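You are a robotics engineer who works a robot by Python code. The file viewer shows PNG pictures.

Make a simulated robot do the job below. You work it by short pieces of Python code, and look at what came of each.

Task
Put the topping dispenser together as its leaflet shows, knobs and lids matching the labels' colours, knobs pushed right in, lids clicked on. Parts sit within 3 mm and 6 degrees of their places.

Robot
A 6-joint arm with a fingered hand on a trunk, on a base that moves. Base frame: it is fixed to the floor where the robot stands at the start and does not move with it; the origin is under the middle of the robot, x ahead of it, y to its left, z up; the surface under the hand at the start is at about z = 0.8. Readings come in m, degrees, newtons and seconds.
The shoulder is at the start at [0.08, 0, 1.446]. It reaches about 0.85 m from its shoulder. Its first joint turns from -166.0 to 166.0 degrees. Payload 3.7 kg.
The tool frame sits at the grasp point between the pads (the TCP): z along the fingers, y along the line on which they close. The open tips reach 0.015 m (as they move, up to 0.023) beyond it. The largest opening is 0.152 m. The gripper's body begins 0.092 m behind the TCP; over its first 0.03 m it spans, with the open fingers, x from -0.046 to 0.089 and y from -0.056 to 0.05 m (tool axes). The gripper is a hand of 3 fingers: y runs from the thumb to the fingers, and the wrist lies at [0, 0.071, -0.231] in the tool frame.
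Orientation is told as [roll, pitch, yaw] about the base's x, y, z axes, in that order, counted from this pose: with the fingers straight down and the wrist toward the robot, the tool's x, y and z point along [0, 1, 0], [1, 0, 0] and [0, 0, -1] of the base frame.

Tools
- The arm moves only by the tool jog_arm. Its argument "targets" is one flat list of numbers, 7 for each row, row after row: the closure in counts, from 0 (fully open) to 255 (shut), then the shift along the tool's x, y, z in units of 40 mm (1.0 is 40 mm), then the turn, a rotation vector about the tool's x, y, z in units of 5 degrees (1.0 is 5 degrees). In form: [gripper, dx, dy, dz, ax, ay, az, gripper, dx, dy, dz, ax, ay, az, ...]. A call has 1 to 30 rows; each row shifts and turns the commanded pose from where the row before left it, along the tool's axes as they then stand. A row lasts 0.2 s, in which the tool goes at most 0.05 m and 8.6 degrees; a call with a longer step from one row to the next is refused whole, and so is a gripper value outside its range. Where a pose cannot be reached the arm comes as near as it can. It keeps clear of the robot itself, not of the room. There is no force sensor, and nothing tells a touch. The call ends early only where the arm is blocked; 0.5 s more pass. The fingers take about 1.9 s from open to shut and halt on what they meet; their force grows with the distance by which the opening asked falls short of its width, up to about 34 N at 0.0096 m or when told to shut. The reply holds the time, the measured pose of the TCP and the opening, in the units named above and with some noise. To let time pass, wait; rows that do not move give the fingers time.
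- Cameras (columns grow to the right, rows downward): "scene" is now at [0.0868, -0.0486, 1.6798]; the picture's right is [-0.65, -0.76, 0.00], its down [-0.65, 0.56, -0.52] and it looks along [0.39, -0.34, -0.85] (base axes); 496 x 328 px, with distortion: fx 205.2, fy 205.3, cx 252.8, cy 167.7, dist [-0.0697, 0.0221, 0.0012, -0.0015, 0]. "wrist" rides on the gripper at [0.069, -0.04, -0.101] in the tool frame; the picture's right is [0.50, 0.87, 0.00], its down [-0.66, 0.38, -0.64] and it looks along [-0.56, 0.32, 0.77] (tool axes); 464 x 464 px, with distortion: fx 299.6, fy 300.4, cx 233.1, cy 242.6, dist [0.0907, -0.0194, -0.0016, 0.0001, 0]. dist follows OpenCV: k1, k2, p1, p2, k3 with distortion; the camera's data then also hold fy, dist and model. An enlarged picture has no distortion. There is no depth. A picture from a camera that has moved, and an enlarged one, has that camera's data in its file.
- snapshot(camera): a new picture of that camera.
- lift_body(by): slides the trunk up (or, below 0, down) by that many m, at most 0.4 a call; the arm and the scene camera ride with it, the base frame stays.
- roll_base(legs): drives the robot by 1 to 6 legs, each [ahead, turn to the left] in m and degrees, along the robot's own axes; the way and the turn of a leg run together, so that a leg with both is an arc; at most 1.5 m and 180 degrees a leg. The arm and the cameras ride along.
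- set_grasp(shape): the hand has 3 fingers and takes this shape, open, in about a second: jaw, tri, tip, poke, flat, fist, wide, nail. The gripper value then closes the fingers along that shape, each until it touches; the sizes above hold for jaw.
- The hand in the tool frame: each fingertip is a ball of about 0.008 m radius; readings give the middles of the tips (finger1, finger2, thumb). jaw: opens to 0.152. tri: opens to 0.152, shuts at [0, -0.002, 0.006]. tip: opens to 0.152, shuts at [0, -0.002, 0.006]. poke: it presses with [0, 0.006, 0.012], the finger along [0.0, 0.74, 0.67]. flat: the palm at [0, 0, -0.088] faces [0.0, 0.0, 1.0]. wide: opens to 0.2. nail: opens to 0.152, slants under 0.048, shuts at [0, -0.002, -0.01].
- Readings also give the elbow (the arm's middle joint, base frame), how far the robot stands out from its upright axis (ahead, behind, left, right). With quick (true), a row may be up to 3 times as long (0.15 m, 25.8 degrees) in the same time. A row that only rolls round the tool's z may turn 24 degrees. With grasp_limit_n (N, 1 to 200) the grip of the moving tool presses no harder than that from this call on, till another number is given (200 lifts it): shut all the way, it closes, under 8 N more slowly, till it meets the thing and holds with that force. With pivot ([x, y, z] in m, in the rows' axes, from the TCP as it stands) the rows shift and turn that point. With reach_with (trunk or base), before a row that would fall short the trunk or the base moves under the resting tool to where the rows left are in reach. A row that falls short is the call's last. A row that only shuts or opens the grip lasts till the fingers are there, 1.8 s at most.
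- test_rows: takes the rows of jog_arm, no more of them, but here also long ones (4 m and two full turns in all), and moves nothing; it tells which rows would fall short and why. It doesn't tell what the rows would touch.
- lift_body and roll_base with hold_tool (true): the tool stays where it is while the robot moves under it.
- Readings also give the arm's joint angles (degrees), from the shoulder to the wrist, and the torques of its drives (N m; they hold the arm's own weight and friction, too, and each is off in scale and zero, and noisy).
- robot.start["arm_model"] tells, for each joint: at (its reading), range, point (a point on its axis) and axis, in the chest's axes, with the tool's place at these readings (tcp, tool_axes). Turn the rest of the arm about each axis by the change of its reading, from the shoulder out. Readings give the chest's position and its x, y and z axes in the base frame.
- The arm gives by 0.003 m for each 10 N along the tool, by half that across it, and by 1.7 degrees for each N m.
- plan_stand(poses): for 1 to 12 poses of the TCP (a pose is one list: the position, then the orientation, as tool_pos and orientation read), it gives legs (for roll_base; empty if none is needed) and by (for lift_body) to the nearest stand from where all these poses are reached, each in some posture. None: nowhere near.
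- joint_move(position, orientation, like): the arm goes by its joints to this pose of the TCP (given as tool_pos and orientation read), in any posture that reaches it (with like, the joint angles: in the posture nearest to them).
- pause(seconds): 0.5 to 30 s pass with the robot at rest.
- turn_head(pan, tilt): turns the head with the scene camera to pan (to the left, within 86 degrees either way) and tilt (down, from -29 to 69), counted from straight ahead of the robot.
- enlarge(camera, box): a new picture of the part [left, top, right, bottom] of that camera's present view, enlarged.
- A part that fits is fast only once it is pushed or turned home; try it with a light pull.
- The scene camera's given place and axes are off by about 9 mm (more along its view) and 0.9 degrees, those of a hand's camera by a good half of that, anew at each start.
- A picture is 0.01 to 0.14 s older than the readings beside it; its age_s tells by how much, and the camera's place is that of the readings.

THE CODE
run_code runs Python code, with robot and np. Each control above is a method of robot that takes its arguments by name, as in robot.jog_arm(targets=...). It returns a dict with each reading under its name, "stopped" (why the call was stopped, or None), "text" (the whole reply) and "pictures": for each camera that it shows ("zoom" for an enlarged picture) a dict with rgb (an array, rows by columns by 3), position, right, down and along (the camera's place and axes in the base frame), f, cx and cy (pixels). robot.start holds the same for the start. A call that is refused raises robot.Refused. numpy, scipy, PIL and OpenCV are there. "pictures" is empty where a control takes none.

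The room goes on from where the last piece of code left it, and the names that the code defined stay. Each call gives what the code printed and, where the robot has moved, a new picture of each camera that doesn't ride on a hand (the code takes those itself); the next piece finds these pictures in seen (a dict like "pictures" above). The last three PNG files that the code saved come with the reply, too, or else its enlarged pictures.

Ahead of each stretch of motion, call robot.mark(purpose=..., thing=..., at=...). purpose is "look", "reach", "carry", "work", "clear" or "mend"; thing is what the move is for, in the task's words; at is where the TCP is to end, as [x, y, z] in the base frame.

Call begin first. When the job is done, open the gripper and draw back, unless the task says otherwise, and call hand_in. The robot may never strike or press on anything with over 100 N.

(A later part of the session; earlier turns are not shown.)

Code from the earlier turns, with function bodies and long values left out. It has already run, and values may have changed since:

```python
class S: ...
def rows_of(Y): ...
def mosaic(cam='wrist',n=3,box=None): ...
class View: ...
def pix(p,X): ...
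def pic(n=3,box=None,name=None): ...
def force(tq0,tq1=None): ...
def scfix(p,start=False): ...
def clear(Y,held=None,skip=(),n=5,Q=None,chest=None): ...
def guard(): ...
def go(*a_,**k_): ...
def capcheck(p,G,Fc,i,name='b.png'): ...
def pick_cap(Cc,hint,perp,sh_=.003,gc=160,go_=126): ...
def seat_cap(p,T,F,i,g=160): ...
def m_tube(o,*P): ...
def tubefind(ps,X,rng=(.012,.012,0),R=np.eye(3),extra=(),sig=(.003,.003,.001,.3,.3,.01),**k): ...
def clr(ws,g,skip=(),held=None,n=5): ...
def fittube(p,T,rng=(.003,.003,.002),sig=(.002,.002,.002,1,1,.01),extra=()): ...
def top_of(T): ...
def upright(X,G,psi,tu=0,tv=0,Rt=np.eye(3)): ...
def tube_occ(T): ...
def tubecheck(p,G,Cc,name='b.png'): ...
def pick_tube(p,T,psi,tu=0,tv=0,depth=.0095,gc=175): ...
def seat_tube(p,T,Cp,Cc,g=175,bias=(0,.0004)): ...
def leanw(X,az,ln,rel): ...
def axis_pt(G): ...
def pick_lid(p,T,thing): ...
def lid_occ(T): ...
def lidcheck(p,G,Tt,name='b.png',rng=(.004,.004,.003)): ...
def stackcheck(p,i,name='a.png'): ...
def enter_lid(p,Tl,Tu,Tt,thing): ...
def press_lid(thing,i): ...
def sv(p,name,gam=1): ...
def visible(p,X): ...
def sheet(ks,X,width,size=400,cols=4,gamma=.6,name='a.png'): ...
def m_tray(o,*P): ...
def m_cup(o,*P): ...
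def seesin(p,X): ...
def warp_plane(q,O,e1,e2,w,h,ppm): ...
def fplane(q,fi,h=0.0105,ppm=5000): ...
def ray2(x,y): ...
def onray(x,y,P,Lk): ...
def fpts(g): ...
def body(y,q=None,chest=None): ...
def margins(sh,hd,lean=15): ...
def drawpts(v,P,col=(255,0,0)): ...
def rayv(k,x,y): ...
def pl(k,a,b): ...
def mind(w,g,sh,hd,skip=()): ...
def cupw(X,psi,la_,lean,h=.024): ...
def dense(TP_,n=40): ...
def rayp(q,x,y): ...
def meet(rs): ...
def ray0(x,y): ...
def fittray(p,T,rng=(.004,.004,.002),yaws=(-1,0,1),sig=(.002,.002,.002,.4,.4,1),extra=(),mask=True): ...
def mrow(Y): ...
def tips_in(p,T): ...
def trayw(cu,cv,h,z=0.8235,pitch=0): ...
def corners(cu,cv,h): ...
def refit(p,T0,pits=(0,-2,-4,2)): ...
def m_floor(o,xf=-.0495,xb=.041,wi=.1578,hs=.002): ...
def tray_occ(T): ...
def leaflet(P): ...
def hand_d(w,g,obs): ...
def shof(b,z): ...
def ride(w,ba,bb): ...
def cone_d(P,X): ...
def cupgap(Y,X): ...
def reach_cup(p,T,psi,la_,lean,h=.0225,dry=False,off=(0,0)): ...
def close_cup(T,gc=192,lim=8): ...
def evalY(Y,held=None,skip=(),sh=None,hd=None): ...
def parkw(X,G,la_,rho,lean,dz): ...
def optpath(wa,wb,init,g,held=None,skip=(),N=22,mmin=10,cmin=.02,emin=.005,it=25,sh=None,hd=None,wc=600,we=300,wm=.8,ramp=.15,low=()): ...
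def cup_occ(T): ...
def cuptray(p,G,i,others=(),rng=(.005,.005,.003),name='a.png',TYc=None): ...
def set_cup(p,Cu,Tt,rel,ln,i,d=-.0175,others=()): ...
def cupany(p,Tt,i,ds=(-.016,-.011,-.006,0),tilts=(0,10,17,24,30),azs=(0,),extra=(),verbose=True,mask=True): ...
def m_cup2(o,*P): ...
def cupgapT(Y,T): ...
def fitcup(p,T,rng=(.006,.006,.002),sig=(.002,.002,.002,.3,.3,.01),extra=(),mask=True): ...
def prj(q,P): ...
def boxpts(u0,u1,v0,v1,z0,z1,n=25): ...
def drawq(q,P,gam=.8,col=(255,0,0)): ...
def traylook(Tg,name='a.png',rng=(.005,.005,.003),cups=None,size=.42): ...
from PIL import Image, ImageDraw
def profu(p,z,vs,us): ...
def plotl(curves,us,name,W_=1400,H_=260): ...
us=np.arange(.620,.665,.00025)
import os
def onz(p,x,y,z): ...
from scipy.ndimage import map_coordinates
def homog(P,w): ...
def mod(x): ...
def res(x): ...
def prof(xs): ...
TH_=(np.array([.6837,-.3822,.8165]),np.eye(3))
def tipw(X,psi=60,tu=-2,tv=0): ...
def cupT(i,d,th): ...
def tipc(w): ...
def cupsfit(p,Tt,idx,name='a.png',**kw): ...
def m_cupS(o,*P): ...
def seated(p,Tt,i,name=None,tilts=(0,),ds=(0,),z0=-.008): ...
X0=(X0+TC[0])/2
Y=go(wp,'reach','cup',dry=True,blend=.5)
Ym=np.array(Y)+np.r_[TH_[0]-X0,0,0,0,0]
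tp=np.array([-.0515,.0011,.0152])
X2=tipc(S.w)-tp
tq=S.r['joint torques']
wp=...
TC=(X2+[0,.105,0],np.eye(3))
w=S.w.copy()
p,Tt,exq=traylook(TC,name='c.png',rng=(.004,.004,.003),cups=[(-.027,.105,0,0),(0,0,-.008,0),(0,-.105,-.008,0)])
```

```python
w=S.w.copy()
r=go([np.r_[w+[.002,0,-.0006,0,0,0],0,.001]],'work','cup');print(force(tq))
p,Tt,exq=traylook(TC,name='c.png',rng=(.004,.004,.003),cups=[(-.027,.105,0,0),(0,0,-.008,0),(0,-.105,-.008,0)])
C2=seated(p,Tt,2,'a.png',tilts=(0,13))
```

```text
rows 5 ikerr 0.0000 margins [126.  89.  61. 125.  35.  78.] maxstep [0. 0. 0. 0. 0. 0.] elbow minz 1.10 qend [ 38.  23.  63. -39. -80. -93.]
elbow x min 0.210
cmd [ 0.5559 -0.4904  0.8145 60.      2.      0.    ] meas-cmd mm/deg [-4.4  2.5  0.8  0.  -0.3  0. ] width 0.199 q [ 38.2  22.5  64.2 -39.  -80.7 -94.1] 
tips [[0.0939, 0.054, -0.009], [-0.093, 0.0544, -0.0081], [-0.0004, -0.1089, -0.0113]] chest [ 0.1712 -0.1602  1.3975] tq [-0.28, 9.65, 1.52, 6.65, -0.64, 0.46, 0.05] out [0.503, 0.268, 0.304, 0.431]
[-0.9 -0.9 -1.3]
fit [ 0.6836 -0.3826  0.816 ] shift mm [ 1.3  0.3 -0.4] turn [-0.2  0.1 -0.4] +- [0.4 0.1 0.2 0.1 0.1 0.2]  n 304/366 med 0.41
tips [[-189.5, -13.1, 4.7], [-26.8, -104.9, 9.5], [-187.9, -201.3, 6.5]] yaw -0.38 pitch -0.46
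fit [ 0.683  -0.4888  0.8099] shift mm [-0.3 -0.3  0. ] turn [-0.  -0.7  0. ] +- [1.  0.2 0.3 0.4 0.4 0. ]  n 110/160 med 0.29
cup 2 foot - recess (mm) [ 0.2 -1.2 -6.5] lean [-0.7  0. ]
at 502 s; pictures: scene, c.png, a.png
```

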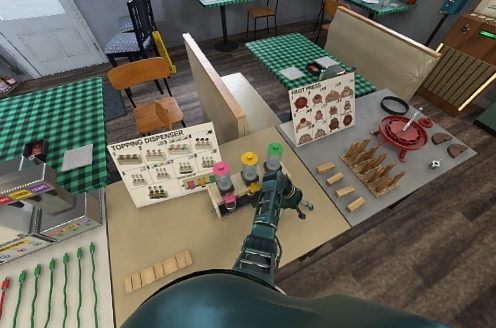

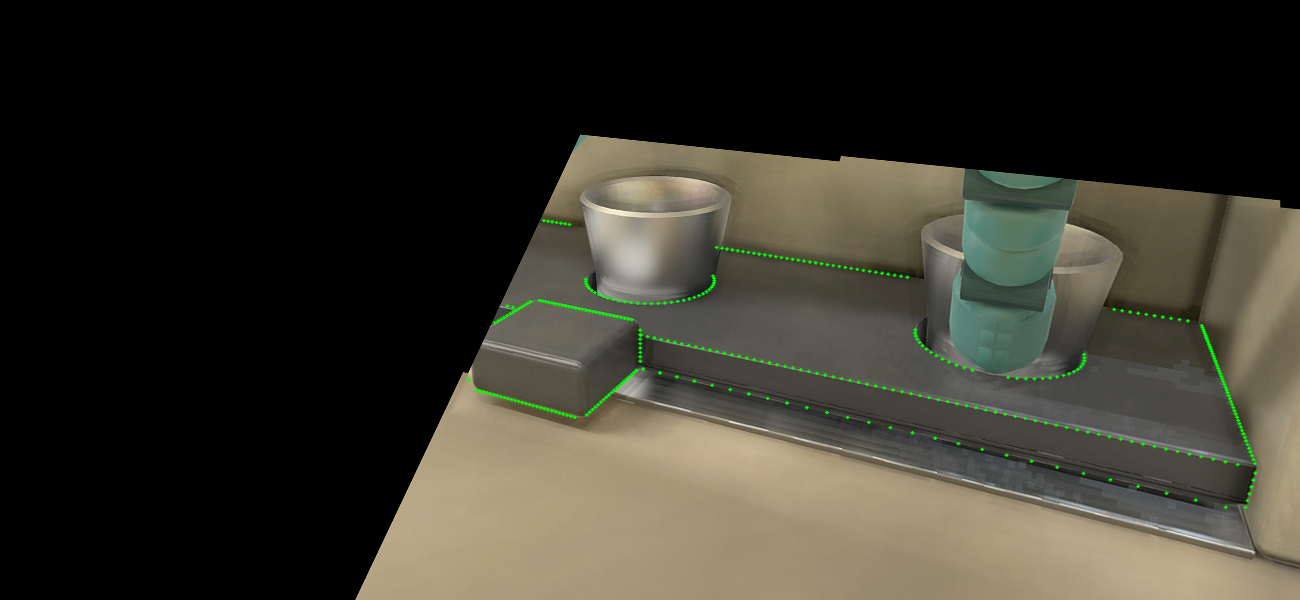

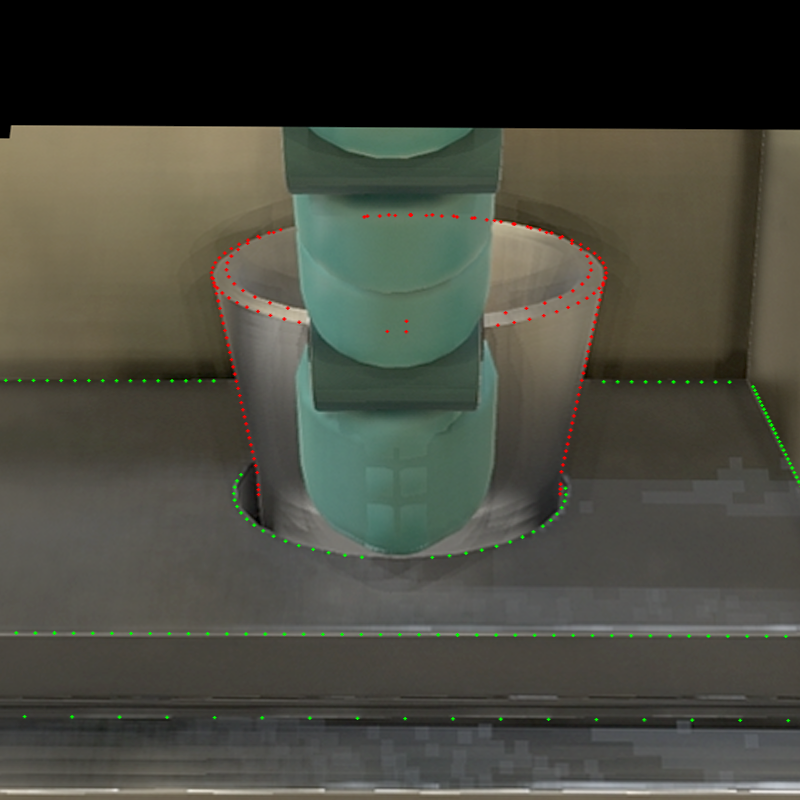

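```python
X0=tipc(S.w)-tips_in(p,Tt)[1]/1e3;print(X0)
wp=[np.r_[tipw(X0+[-.045,-.100,.019],60,2),0,.01],np.r_[tipw(X0+[-.062,-.04,.023],60,2),0,.03],np.r_[tipw(X0+[-.072,.05,.022],60,2.5),0,.035],np.r_[tipw(X0+[-.067,.1035,.0145],60,3),0,.02]]
Y=go(wp,'reach','cup',dry=True,blend=.5);print(np.array([(tipc(y[:6])-X0)*1e3 for y in Y]).round(1));mrow(Y)
Ym=np.array(Y)+np.r_[TH_[0]-X0,0,0,0,0];print(cupgapT(Ym,cupT(1,0,0)),cupgapT(Ym,(TH_[0]+[-.027,.105,0],np.eye(3))));clear(Ym,n=5)
Yp=np.array([np.r_[tipw(X0+[x,.105,.011],60,3),0] for x in (-.05,-.035,-.025)]);mrow(Yp);clear(Yp+np.r_[TH_[0]-X0,0,0,0,0],n=5)
print(robot.test_rows(targets=[float(x) for x in np.ravel(rows_of(np.vstack([Y,Yp])))])['text'])
```

```text
[ 0.6914 -0.3854  0.8178]
rows 11 ikerr 0.0000 margins [125.  65.  50. 125.  11.  75.] maxstep [5. 4. 7. 0. 3. 4.] elbow minz 1.06 qend [  11.   -1.   97.  -38. -104.  -78.]
elbow x min 0.109
[[ -26.8 -104.9    9.5]
 [ -30.7 -103.8   11.6]
 [ -39.  -101.6   15.8]
 [ -47.1  -91.8   19.4]
 [ -54.9  -65.2   21.3]
 [ -61.9  -36.7   22.8]
 [ -66.    -4.    22.6]
 [ -69.7   29.2   22.2]
 [ -71.3   56.8   21. ]
 [ -69.6   75.8   18.4]
 [ -67.8   94.5   15.8]
 [ -67.   103.5   14.5]]
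[34, 34, 32, 30, 27, 24, 20, 17, 14, 13, 11, 10]
[76.3, 76.4, 77.4, 71.4, 53.4, 40.0, 34.1, 43.4, 59.0, 71.0, 84.7, 91.8] [167.3, 169.6, 173.2, 164.5, 139.6, 113.6, 84.2, 56.3, 35.2, 22.0, 13.1, 11.2]
clear: ['tray/finger 1@0', 'table/finger 6@0', 'handle/finger 9@6', 'top/finger 19@0', 'k2/palm 26@0']
[11, 11, 11]
clear: ['tray/finger 2@1', 'table/finger 5@0', 'top/finger 18@2', 'k0/palm 26@2', 'k0/finger 29@2']
every row is in reach
fingertips at the last pose, as now bent (base frame): [[0.421, -0.324, 0.821], [0.548, -0.461, 0.827], [0.365, -0.503, 0.824]]
at 502 s; pictures: scene
```

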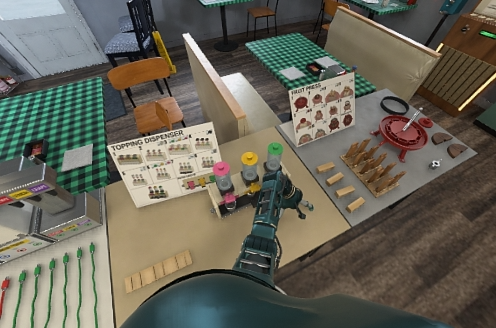

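```python
r=go(wp,'reach','cup',blend=.5)
TC=(X0,np.eye(3))
p,Tt,exq=traylook(TC,name='c.png',rng=(.006,.006,.004),cups=[(-.027,.105,0,0),(0,0,-.008,0),(0,-.105,-.008,0)])
o=cupsfit(p,Tt,[0],ds=(-.027,),tilts=(0,))
C1=seated(p,Tt,1,'b.png');print(tips_in(p,o[0][0])[1])
```

```text
rows 11 ikerr 0.0000 margins [125.  65.  50. 125.  11.  75.] maxstep [5. 4. 7. 0. 3. 4.] elbow minz 1.06 qend [  11.   -1.   97.  -38. -104.  -78.]
elbow x min 0.109
cmd [ 0.516  -0.282   0.8176 60.      3.      0.    ] meas-cmd mm/deg [-5.   3.5  1.1 -0.1 -0.2 -0.2] width 0.1988 q [  10.5   -1.5   97.9  -38.6 -104.8  -77.8] 
tips [[0.0939, 0.054, -0.009], [-0.093, 0.0544, -0.0081], [-0.0004, -0.1089, -0.0113]] chest [ 0.1713 -0.1602  1.3975] tq [0.54, 4.5, 1.42, 5.95, -0.64, 0.18, -0.06] out [0.46, 0.268, 0.304, 0.304]
fit [ 0.6854 -0.3835  0.8165] shift mm [ 0.7  0.5 -0.2] turn [-0.   0.4  0.5] +- [0.5 0.1 0.2 0.1 0.1 0.3]  n 321/384 med 0.41
tips [[-228.8, 199.0, 6.3], [-67.8, 104.5, 15.0], [-230.4, 10.8, 8.6]] yaw 0.45 pitch -0.69
fit [ 0.6549 -0.2777  0.8179] shift mm [-0.6  0.1  0.2] turn [ 0. -1.  0.] +- [0.9 0.2 0.3 0.3 0.4 0. ]  n 176/223 med 0.26
cup 0 foot - recess (mm) [-29.6   1.1   1.2] lean [-1. -0.]
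fit [ 0.6836 -0.3835  0.8101] shift mm [ 0.6 -0.4  0.1] turn [-0.3 -1.   0. ] +- [1.2 0.5 0.3 0.3 0.3 0. ]  n 150/182 med 0.27
cup 1 foot - recess (mm) [-1.7  0.1 -6.4] lean [-1.   0.3]
[-37.9  -1.6  14.4]
at 504 s; pictures: scene, c.png, a.png, b.png
```

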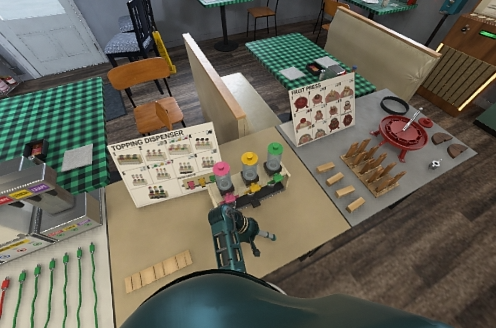

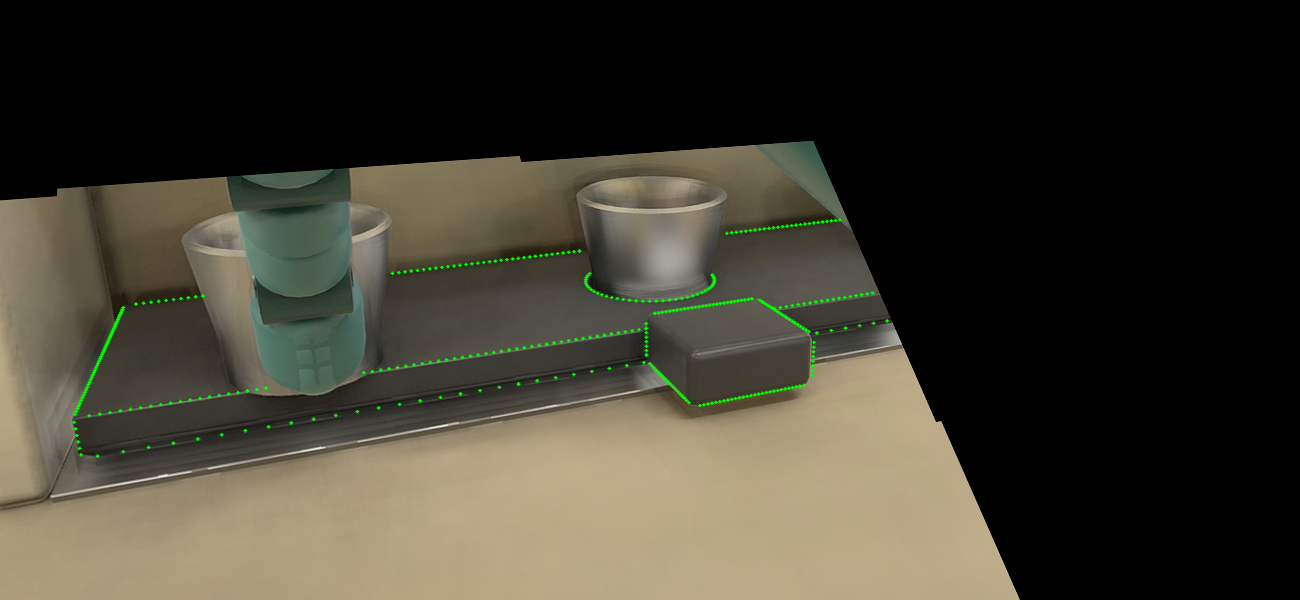

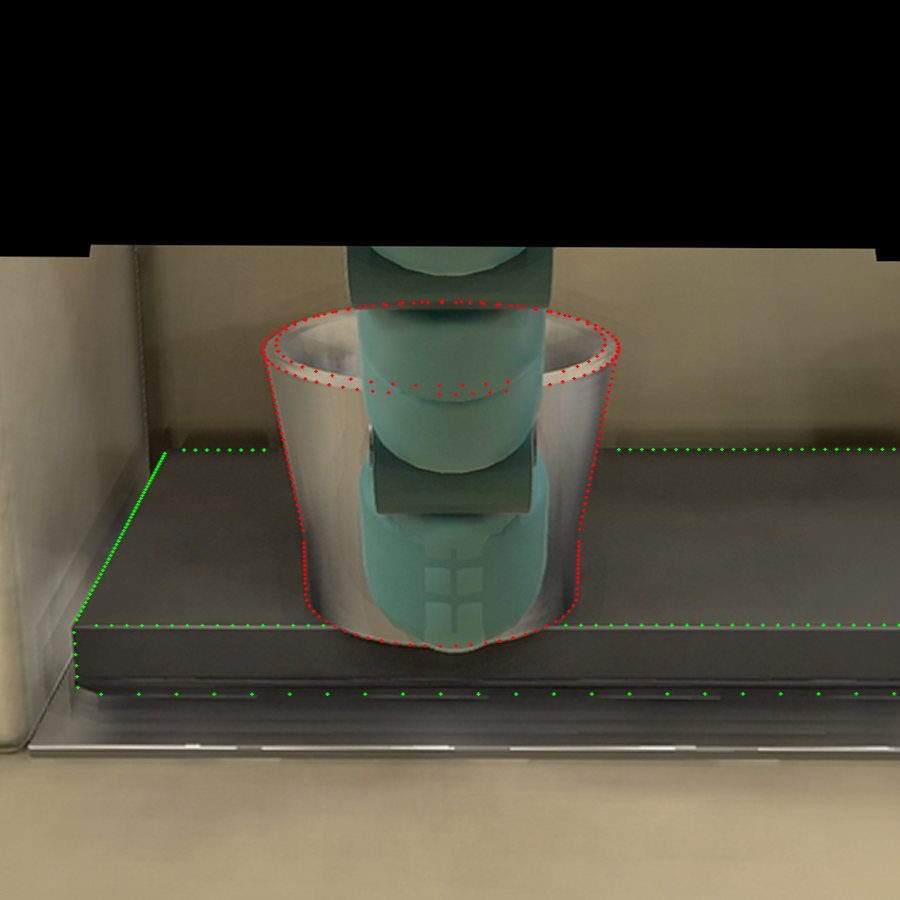

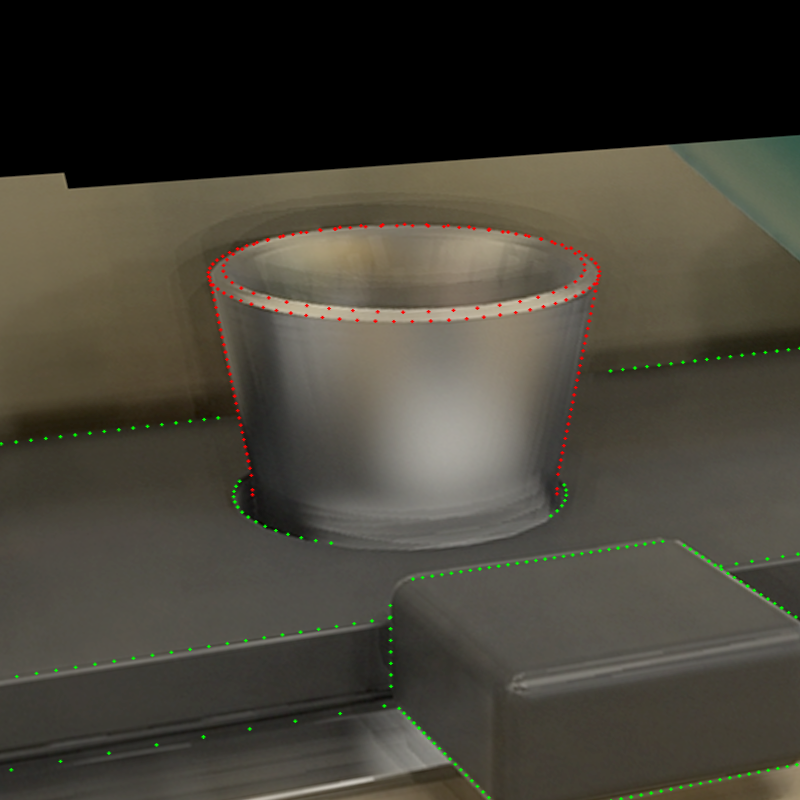

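```python
tp=np.array([-.0678,-.0004,.0150]);X3=tipc(S.w)-tp;tq=S.r['joint torques']
wp=[np.r_[tipw(X3+[-.059,.001,.013],60,3),0,.005],np.r_[tipw(X3+[-.048,.001,.0135],60,3),0,.003],np.r_[tipw(X3+[-.037,.0008,.0135],60,3),0,.003]]
r=go(wp,'work','cup',blend=.4);print(force(tq))
TC=(X3-[0,.105,0],np.eye(3))
p,Tt,exq=traylook(TC,name='c.png',rng=(.004,.004,.003),cups=[(-.012,.105,-.002,17),(0,0,-.008,0),(0,-.105,-.008,0)])
o=cupsfit(p,Tt,[0],ds=(-.012,-.008),tilts=(13,17,21))
```

```text
rows 10 ikerr 0.0000 margins [153.  66.  51. 126.  11.  94.] maxstep [0. 1. 1. 0. 0. 0.] elbow minz 1.06 qend [  10.    4.   91.  -38. -104.  -76.]
elbow x min 0.109
cmd [ 0.5468 -0.2808  0.8161 60.      3.      0.    ] meas-cmd mm/deg [-3.8  2.8  1.6 -0.2 -0.4 -0. ] width 0.1988 q [   9.4    3.7   91.8  -38.3 -104.8  -76.3] 
tips [[0.0939, 0.054, -0.009], [-0.093, 0.0544, -0.0081], [-0.0004, -0.1089, -0.0113]] chest [ 0.1713 -0.1602  1.3975] tq [0.49, 5.27, 1.93, 5.82, -0.74, 0.16, 0.01] out [0.492, 0.268, 0.304, 0.304]
[-0.4  0.4 -0.3]
fit [ 0.6865 -0.3842  0.8167] shift mm [ 0.6  0.2 -0.4] turn [-0.2  0.4  0.6] +- [0.4 0.1 0.2 0.1 0.1 0.2]  n 298/400 med 0.49
tips [[-197.1, 199.6, 6.1], [-36.3, 104.8, 14.4], [-199.1, 11.4, 7.7]] yaw 0.51 pitch -0.68
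fit [ 0.6724 -0.2783  0.8153] shift mm [-2.2  0.   0.5] turn [ 0.3 -2.9 -0. ] +- [0.9 0.2 0.3 0.3 0.5 0. ]  n 147/199 med 0.25
cup 0 foot - recess (mm) [-13.2   1.   -1. ] lean [14.1 -0.2]
at 507 s; pictures: scene, c.png, a.png
```

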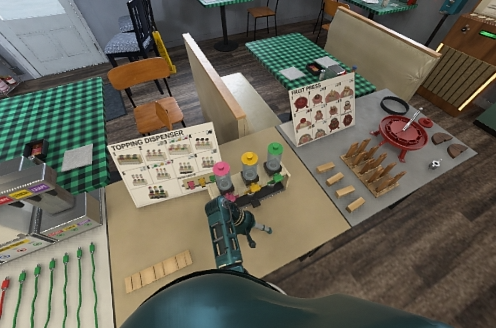

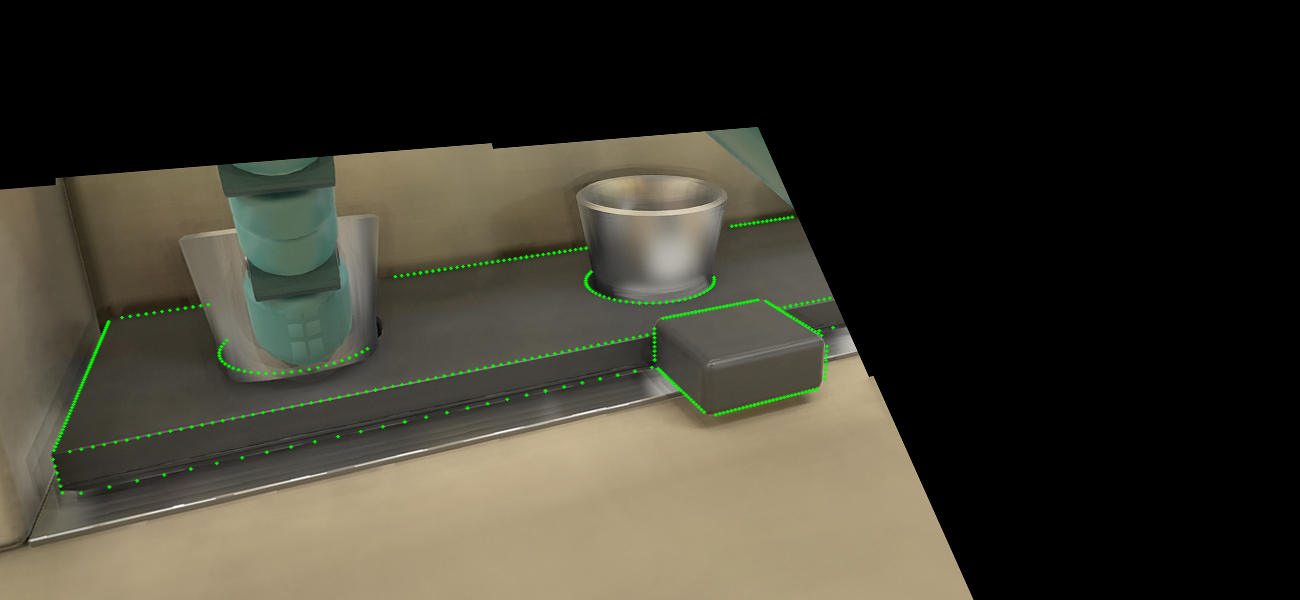

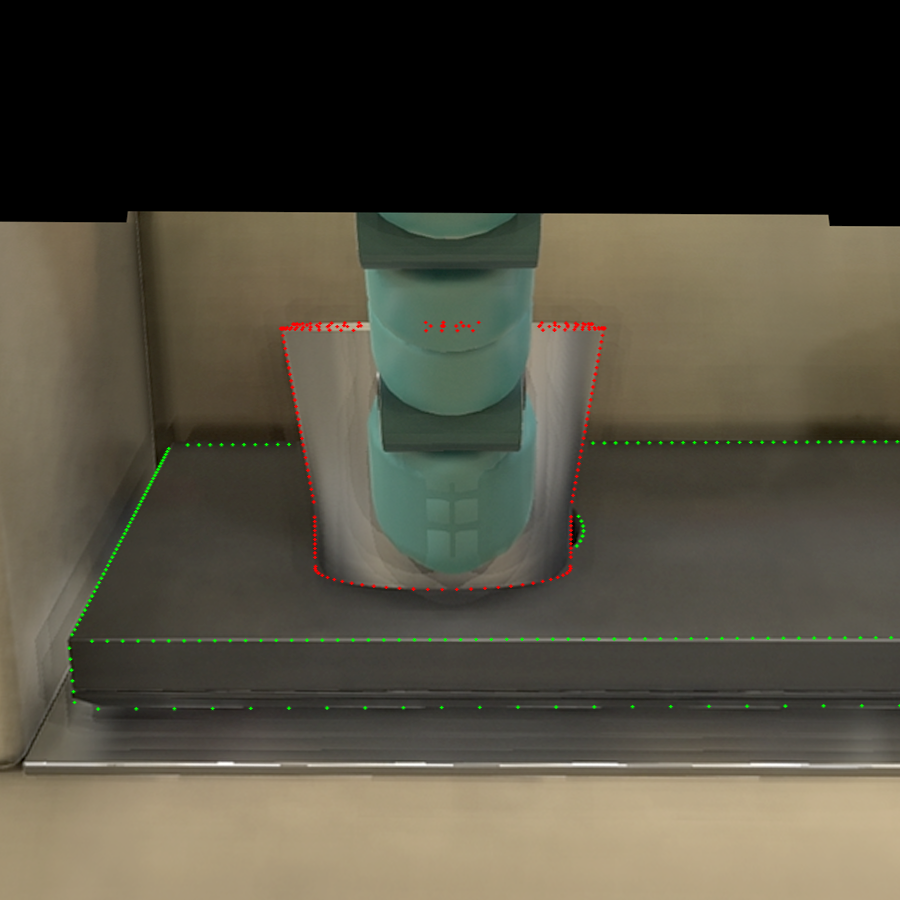

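```python
w=S.w.copy();tq=S.r['joint torques']
r=go([np.r_[w+[.0088,.0003,-.0034,0,0,0],0,.002]],'work','cup');print(force(tq))
p,Tt,exq=traylook(TC,name='c.png',rng=(.004,.004,.003),cups=[(0,.105,-.008,0),(0,0,-.008,0),(0,-.105,-.008,0)])
C0=seated(p,Tt,0,'a.png',tilts=(0,13))
```

```text
rows 7 ikerr 0.0000 margins [155.  70.  56. 126.  11.  96.] maxstep [0. 0. 1. 0. 0. 0.] elbow minz 1.06 qend [   9.    6.   88.  -38. -104.  -75.]
elbow x min 0.139
cmd [ 0.5556 -0.2805  0.8127 60.      3.      0.    ] meas-cmd mm/deg [-4.7  3.1  1.4 -0.1 -0.2 -0.1] width 0.1988 q [   9.     5.2   88.9  -38.  -104.   -75.1] 
tips [[0.0939, 0.054, -0.009], [-0.093, 0.0544, -0.0081], [-0.0004, -0.1089, -0.0113]] chest [ 0.1712 -0.1601  1.3975] tq [0.57, 6.48, 1.84, 5.82, -0.79, -0.08, -0.01] out [0.501, 0.268, 0.304, 0.304]
[ 0.3 -0.3 -2.3]
fit [ 0.6871 -0.3836  0.8161] shift mm [-0.3  0.5  0.3] turn [-0.   0.3  0.7] +- [0.4 0.1 0.2 0.1 0.1 0.2]  n 294/399 med 0.47
tips [[-187.9, 200.6, 1.9], [-27.2, 105.6, 10.2], [-190.1, 12.4, 4.0]] yaw 0.67 pitch -0.62
fit [ 0.6854 -0.2775  0.8094] shift mm [0.5 0.  0.1] turn [-0.1 -0.7  0. ] +- [1.  0.2 0.3 0.3 0.4 0. ]  n 107/151 med 0.28
cup 0 foot - recess (mm) [-0.4  1.2 -6.4] lean [-0.7  0.1]
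at 509 s; pictures: scene, c.png, a.png
```

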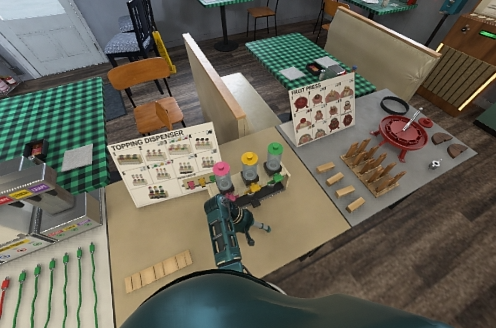

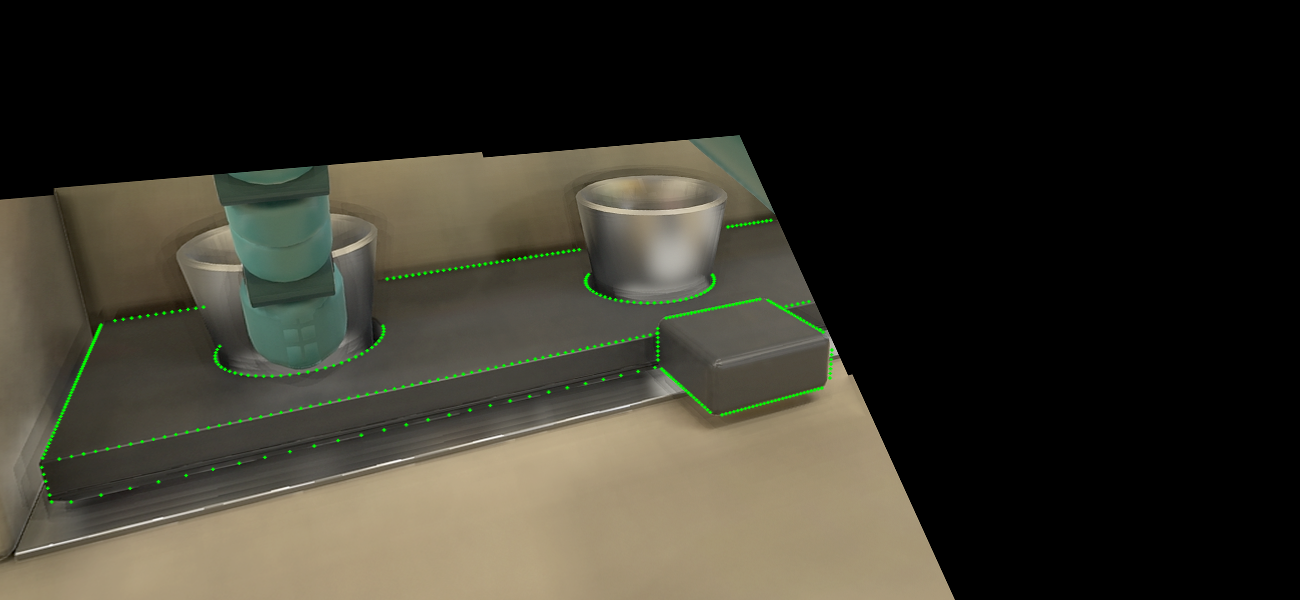

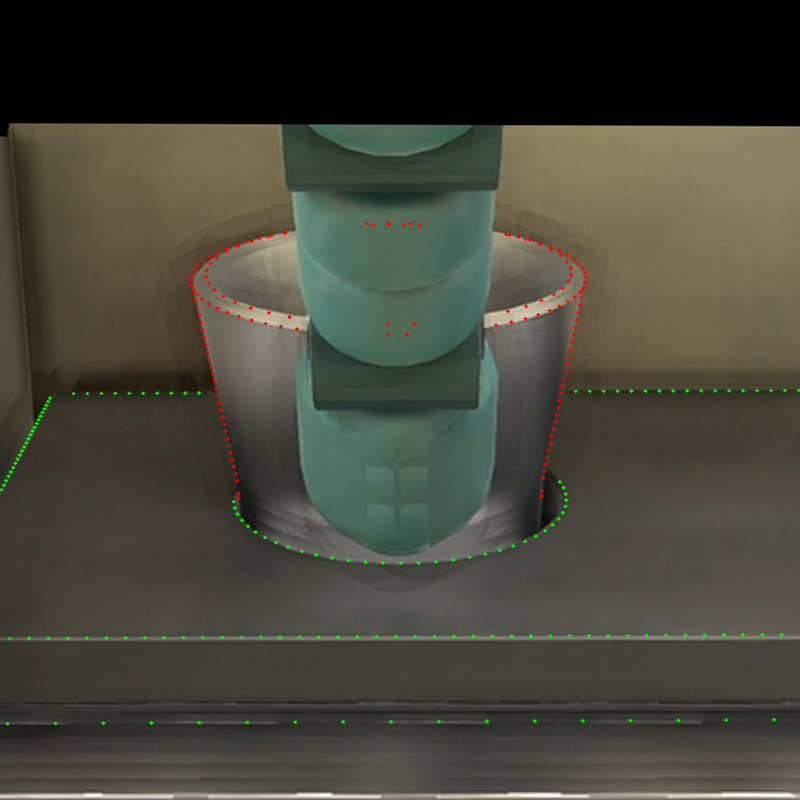

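```python
PL0=p;TL0=Tt
def gapview(p,Tt,sg,name):
    ims=[]
    for x in (.04,-.04):
        v=View(p,Tt[0]+Tt[1]@[x,sg*.156,0 if x>0 else -.005],.03,size=600,gamma=.55);v.save('t.png');ims.append(np.array(Image.open('t.png')))
    os.remove('t.png');Image.fromarray(np.hstack(ims)).save(name)
pz2=pic(2,[330,340,464,464])
gapview(pz2,Tt,1,'a.png')
sL=scfix(mosaic('scene',1,[205,196,245,222]));sR=scfix(mosaic('scene',1,[255,175,295,201]))
vL=np.arange(-.250,-.235,.001);vR=np.arange(-.53,-.47,.002)
plotl([('scene z=floor',[np.log(profu(sL,.8062,vL,us)+1),np.log(profu(sR,.8062,vR,us)+1)]),('scene z=top',[np.log(profu(sL,.8165,vL,us)+1),np.log(profu(sR,.8165,np.arange(-.53,-.515,.001),us)+1)])],us,'b.png')
sc=scfix(mosaic('scene',2,[205,135,305,240]));sv(sc,'c.png',.7)
```

```text
c.png (626, 783, 3) scene [ 0.272 -0.194  1.637]
at 509 s; pictures: a.png, b.png, c.png
```

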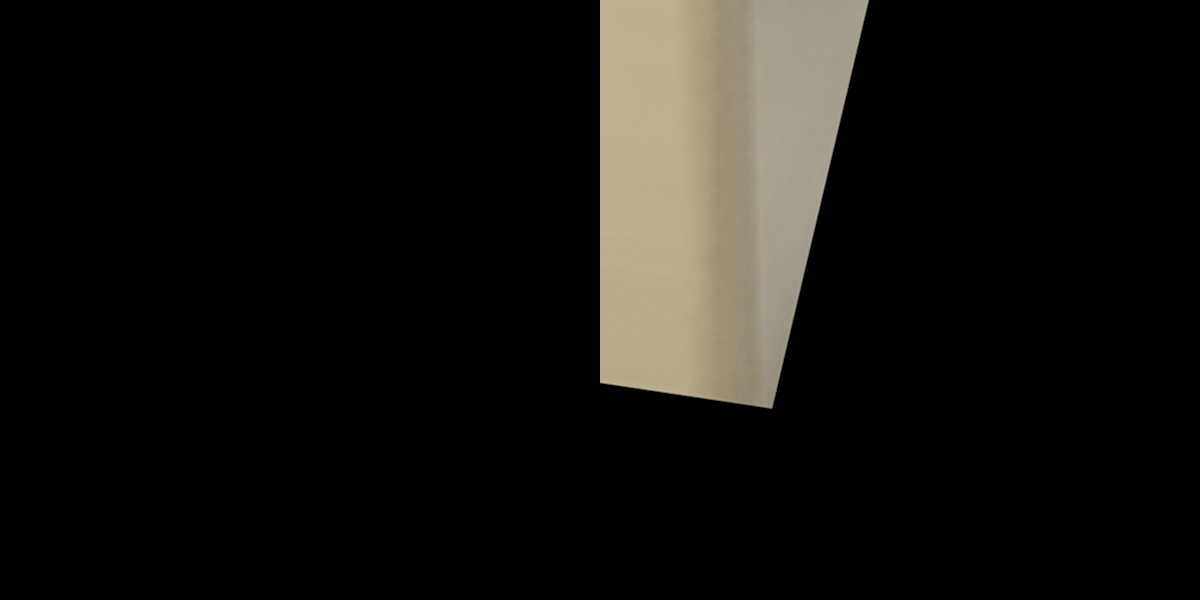

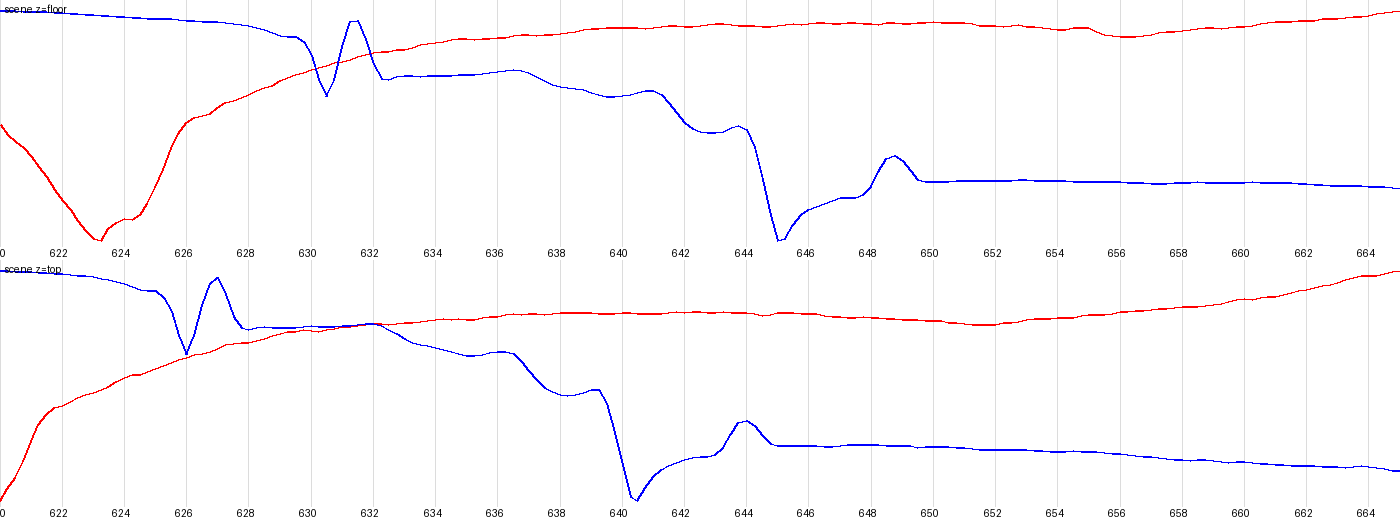

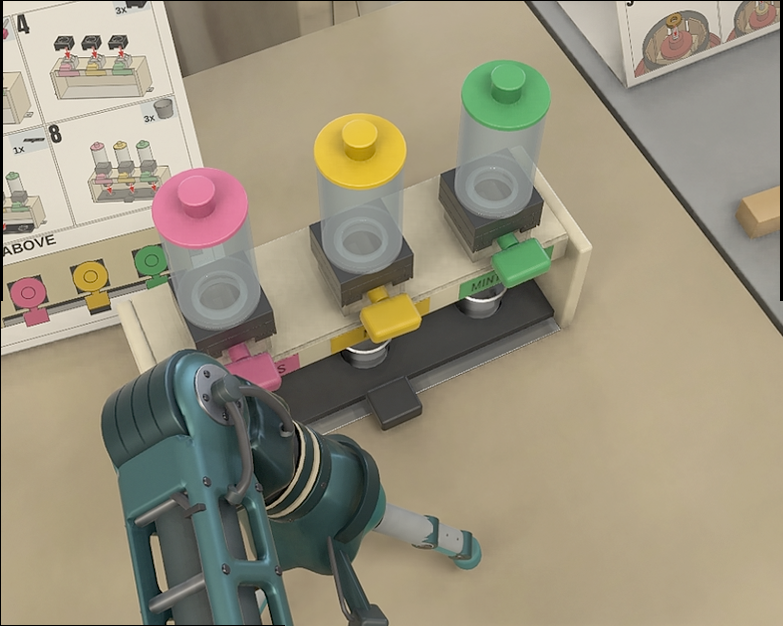

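```python
pz2=pic(2,[270,325,400,464])
gapview(pz2,Tt,1,'a.png');sv(pz2,'b.png',.55)
```

```text
b.png (869, 867, 3) wrist [ 0.467 -0.279  0.91 ]
at 509 s; pictures: a.png, b.png
```

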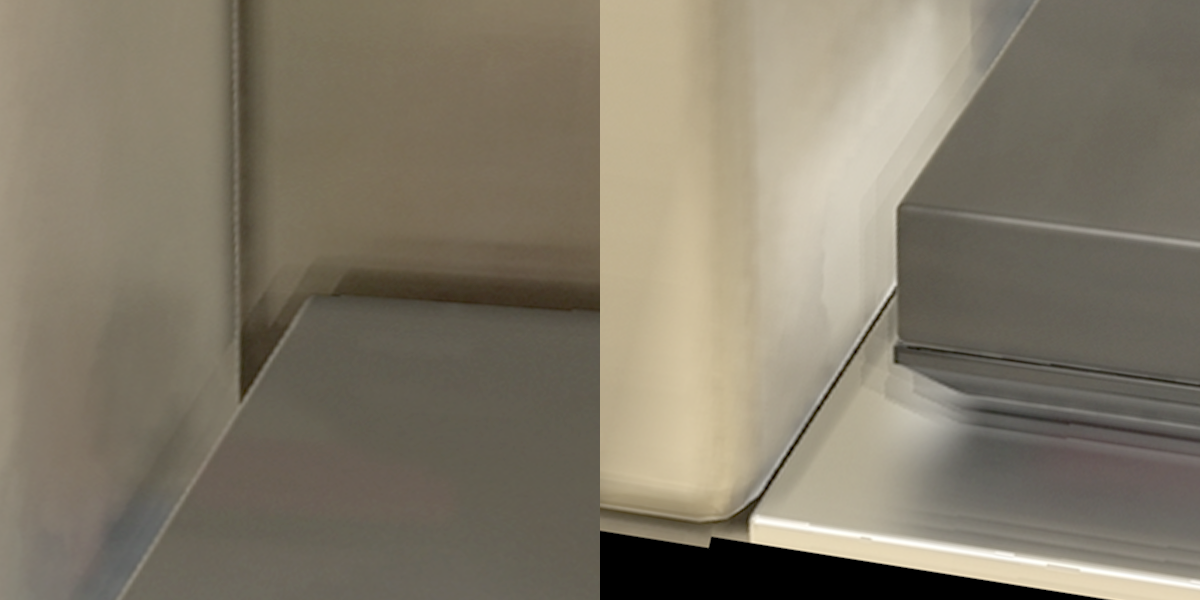

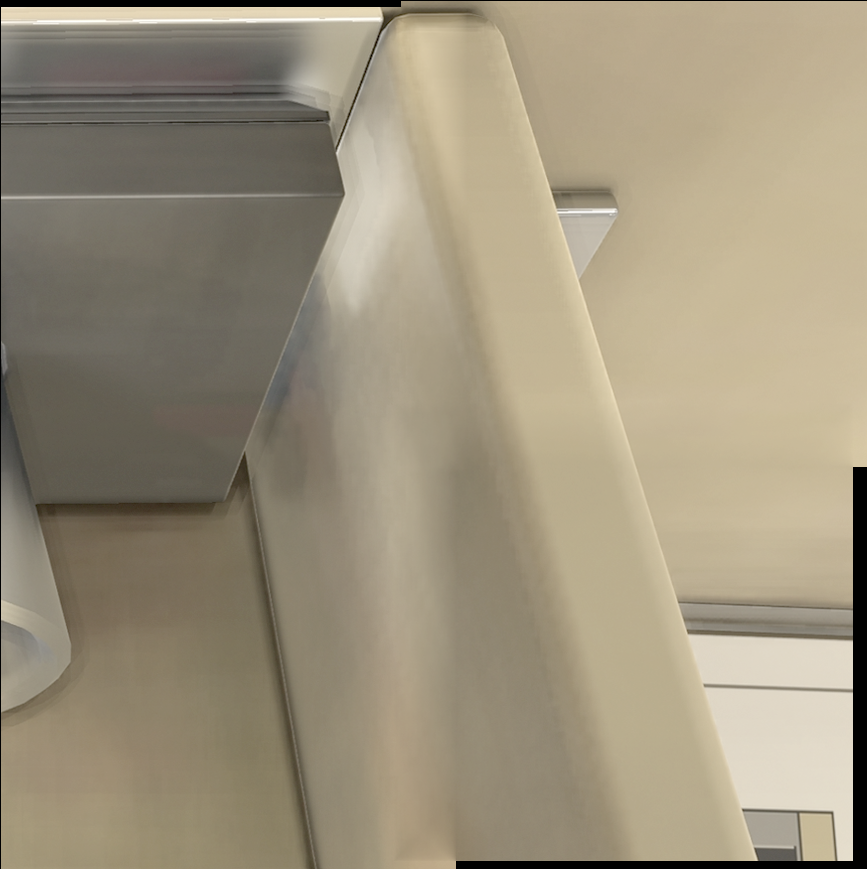

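```python
X0=tipc(S.w)-tips_in(p,Tt)[1]/1e3;X0=X0+[0,0,0];print(X0)
X0=(X0+np.array([.691,-.3855,.8168]))/2
wp=[np.r_[tipw(X0+[-.044,.100,.018],60,2.5),0,.01],np.r_[tipw(X0+[-.050,.05,.021],60,2),0,.025],np.r_[tipw(X0+[-.040,.014,.019],60,1.5),0,.015],np.r_[tipw(X0+[-.033,.012,.0135],60,1.5),0,.005]]
Y=go(wp,'reach','tray',dry=True,blend=.5);print(np.array([(tipc(y[:6])-X0)*1e3 for y in Y]).round(1));mrow(Y)
Ym=np.array(Y)+np.r_[TH_[0]-X0,0,0,0,0];print(cupgapT(Ym,cupT(1,0.0015,0)),cupgapT(Ym,cupT(0,.0015,0)));clear(Ym,n=5)
```

```text
[ 0.6912 -0.386   0.8172]
rows 10 ikerr 0.0000 margins [140.  70.  54. 125.  11.  84.] maxstep [4. 2. 2. 0. 2. 3.] elbow minz 1.06 qend [ 24.  11.  83. -39. -95. -87.]
elbow x min 0.135
[[-27.1 105.4  10.4]
 [-30.8 104.2  12.1]
 [-38.7 101.7  15.6]
 [-44.8  91.8  18.4]
 [-47.7  69.2  19.8]
 [-48.9  48.4  20.7]
 [-45.6  34.3  20.1]
 [-41.9  20.8  19.4]
 [-38.2  13.5  17.6]
 [-34.7  12.5  14.8]
 [-33.   12.   13.5]]
[11, 11, 10, 10, 13, 15, 16, 18, 19, 19, 19]
[77.0, 77.0, 77.7, 70.9, 53.0, 38.0, 26.7, 16.8, 11.1, 7.9, 6.5] [-0.8, 2.6, 9.9, 17.2, 29.5, 44.1, 53.3, 63.1, 68.3, 67.9, 67.7]
clear: ['tray/finger 2@0', 'handle/finger 3@10', 'table/finger 5@0', 'top/finger 20@0', 'k0/palm 28@0']
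at 509 s; pictures: none, as the robot has not moved
```

```python
r=go(wp,'reach','tray',blend=.5)
TC=(X0,np.eye(3));CS3=[(.001,.105,-.008,0),(.001,0,-.008,0),(.001,-.105,-.008,0)]
p,Tt,exq=traylook(TC,name='c.png',rng=(.005,.005,.003),cups=CS3)
PM0=p;TM0=Tt
for i in (0,1,2): Ci=seated(p,Tt,i,'a.png' if i==1 else None)
```

```text
rows 10 ikerr 0.0000 margins [140.  70.  54. 125.  11.  84.] maxstep [4. 2. 2. 0. 2. 3.] elbow minz 1.06 qend [ 24.  11.  83. -39. -95. -87.]
elbow x min 0.135
cmd [ 0.5493 -0.3739  0.8186 60.      1.5     0.    ] meas-cmd mm/deg [-3.8  4.   1.   0.1 -0.4  0.1] width 0.1988 q [ 23.9  10.   83.9 -39.5 -95.7 -87.9] 
tips [[0.0939, 0.054, -0.009], [-0.093, 0.0544, -0.0081], [-0.0004, -0.1089, -0.0113]] chest [ 0.1715 -0.1603  1.3975] tq [-0.09, 6.64, 1.83, 6.3, -0.87, 0.33, 0.07] out [0.495, 0.268, 0.304, 0.314]
fit [ 0.6844 -0.3832  0.8149] shift mm [-1.5 -0.4  0.9] turn [-0.3 -0.2 -0. ] +- [0.3 0.1 0.1 0.  0.1 0.1]  n 354/508 med 0.43
tips [[-196.3, 105.1, 10.8], [-34.2, 12.1, 13.3], [-196.0, -83.1, 12.3]] yaw 0.03 pitch -0.35
fit [ 0.6834 -0.2782  0.8083] shift mm [-0.   0.2  0.2] turn [ 0.2 -0.6  0. ] +- [0.9 0.4 0.3 0.3 0.3 0. ]  n 143/182 med 0.24
cup 0 foot - recess (mm) [-0.9 -0.  -6.3] lean [-0.6 -0.2]
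fit [ 0.6856 -0.3847  0.8079] shift mm [-0.   0.1  0.2] turn [-0.1 -0.8 -0. ] +- [1.9 0.5 0.6 0.7 0.3 0. ]  n 77/103 med 0.22
cup 1 foot - recess (mm) [ 1.2 -1.5 -7. ] lean [-0.8  0.1]
fit [ 0.6837 -0.4877  0.8091] shift mm [-0.6  0.   0.3] turn [-0.3 -0.7  0. ] +- [0.8 0.5 0.3 0.3 0.3 0. ]  n 146/184 med 0.24
cup 2 foot - recess (mm) [-0.8  0.5 -6.2] lean [-0.7  0.3]
at 512 s; pictures: scene, c.png, a.png
```

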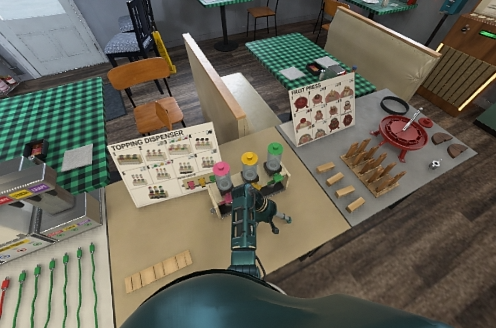

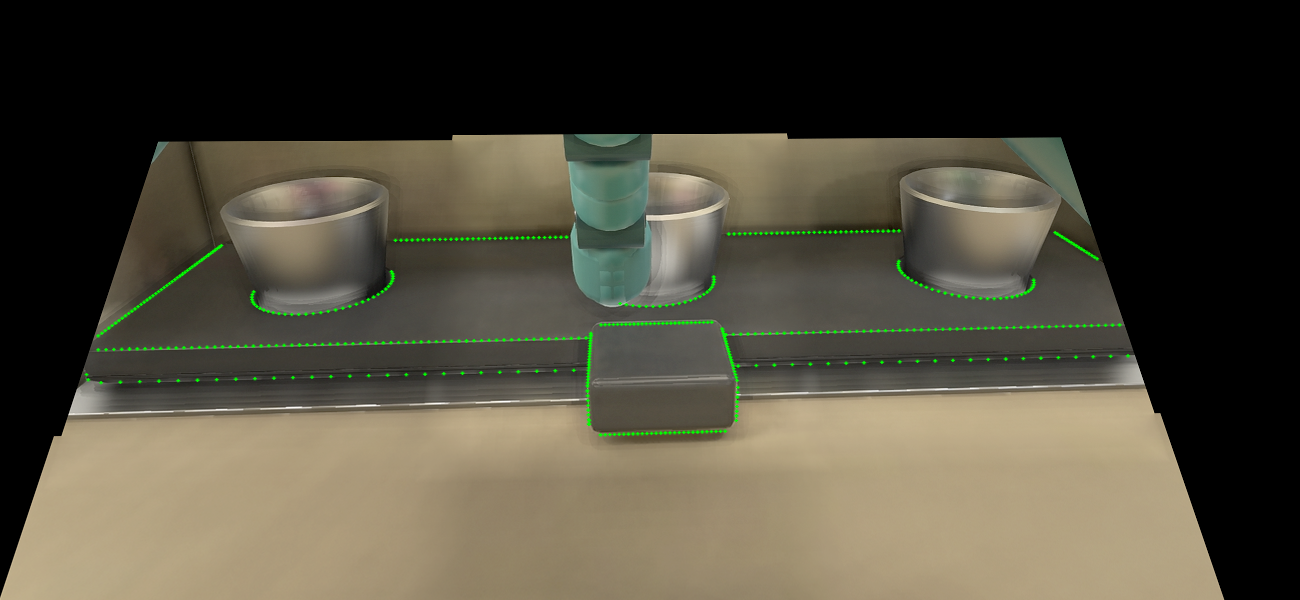

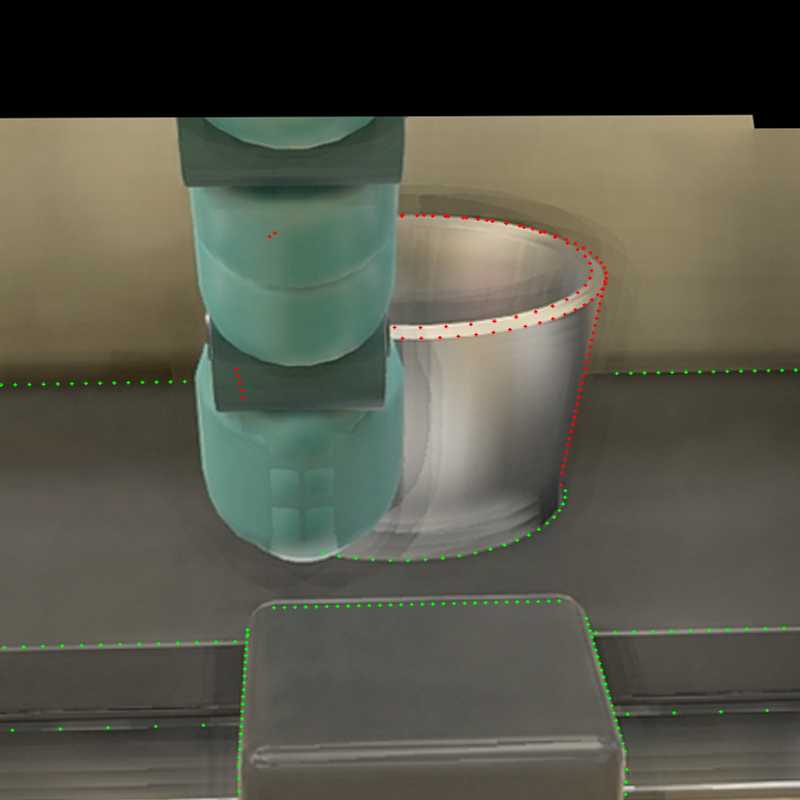

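```python
def peak(c,xs,lo,hi,sgn=1):
    from scipy.ndimage import gaussian_filter1d as gf
    h=sgn*(gf(c,1)-gf(c,6));k=np.where((xs>=lo)&(xs<=hi))[0];j=k[np.argmax(h[k])];a,b,c_=h[j-1:j+2];return xs[j]+(xs[1]-xs[0])*.5*(a-c_)/(a-2*b+c_)
def profv(p,z,us_,vs):
    P=np.array([[u,v,z] for v in vs for u in us_]);q=np.array(pix(p,P))
    if q.shape[0]==2: q=q.T
    return map_coordinates(p['rgb'].astype(np.float32).mean(2),[q[:,1],q[:,0]],order=1).reshape(len(vs),len(us_)).mean(1)
def traymeas(show=True):
    sL=scfix(mosaic('scene',1,[205,196,245,222]));sR=scfix(mosaic('scene',1,[260,172,300,198]));out=[]
    for s_,vf,vt in((sL,np.arange(-.250,-.232,.001),np.arange(-.250,-.236,.001)),(sR,np.arange(-.533,-.513,.001),np.arange(-.53,-.515,.001))):
        f=peak(np.log(profu(s_,.8062,vf,us)+1),us,.629,.634);t=peak(np.log(profu(s_,.8165,vt,us)+1),us,f+.0065,f+.014);out.append((t-f)*1e3)
    vs=np.arange(-.555,-.525,.0002)
    cf=np.log(profv(sR,.8062,np.arange(.6335,.637,.0005),vs)+1);ct=np.log(profv(sR,.8165,np.arange(.650,.675,.001),vs)+1)
    g=np.gradient(ct);j=np.argmin(g);et=vs[j]+.0002*.5*(g[j-1]-g[j+1])/(g[j-1]-2*g[j]+g[j+1])
    print('strip left/right mm',np.round(out,2),'tray right edge v %.4f'%et)
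    if show:
        plotl([('floor (red), tray top (blue)',[cf,ct])],vs,'b.png')
        Image.fromarray(np.hstack([(255*(s_['rgb']/255.)**.6).astype(np.uint8)[:320] for s_ in (sL,sR)])).save('a.png')
    return out,et
ref=traymeas()
```

```text
strip left/right mm [7.5  7.67] tray right edge v -0.5391
at 512 s; pictures: b.png, a.png
```

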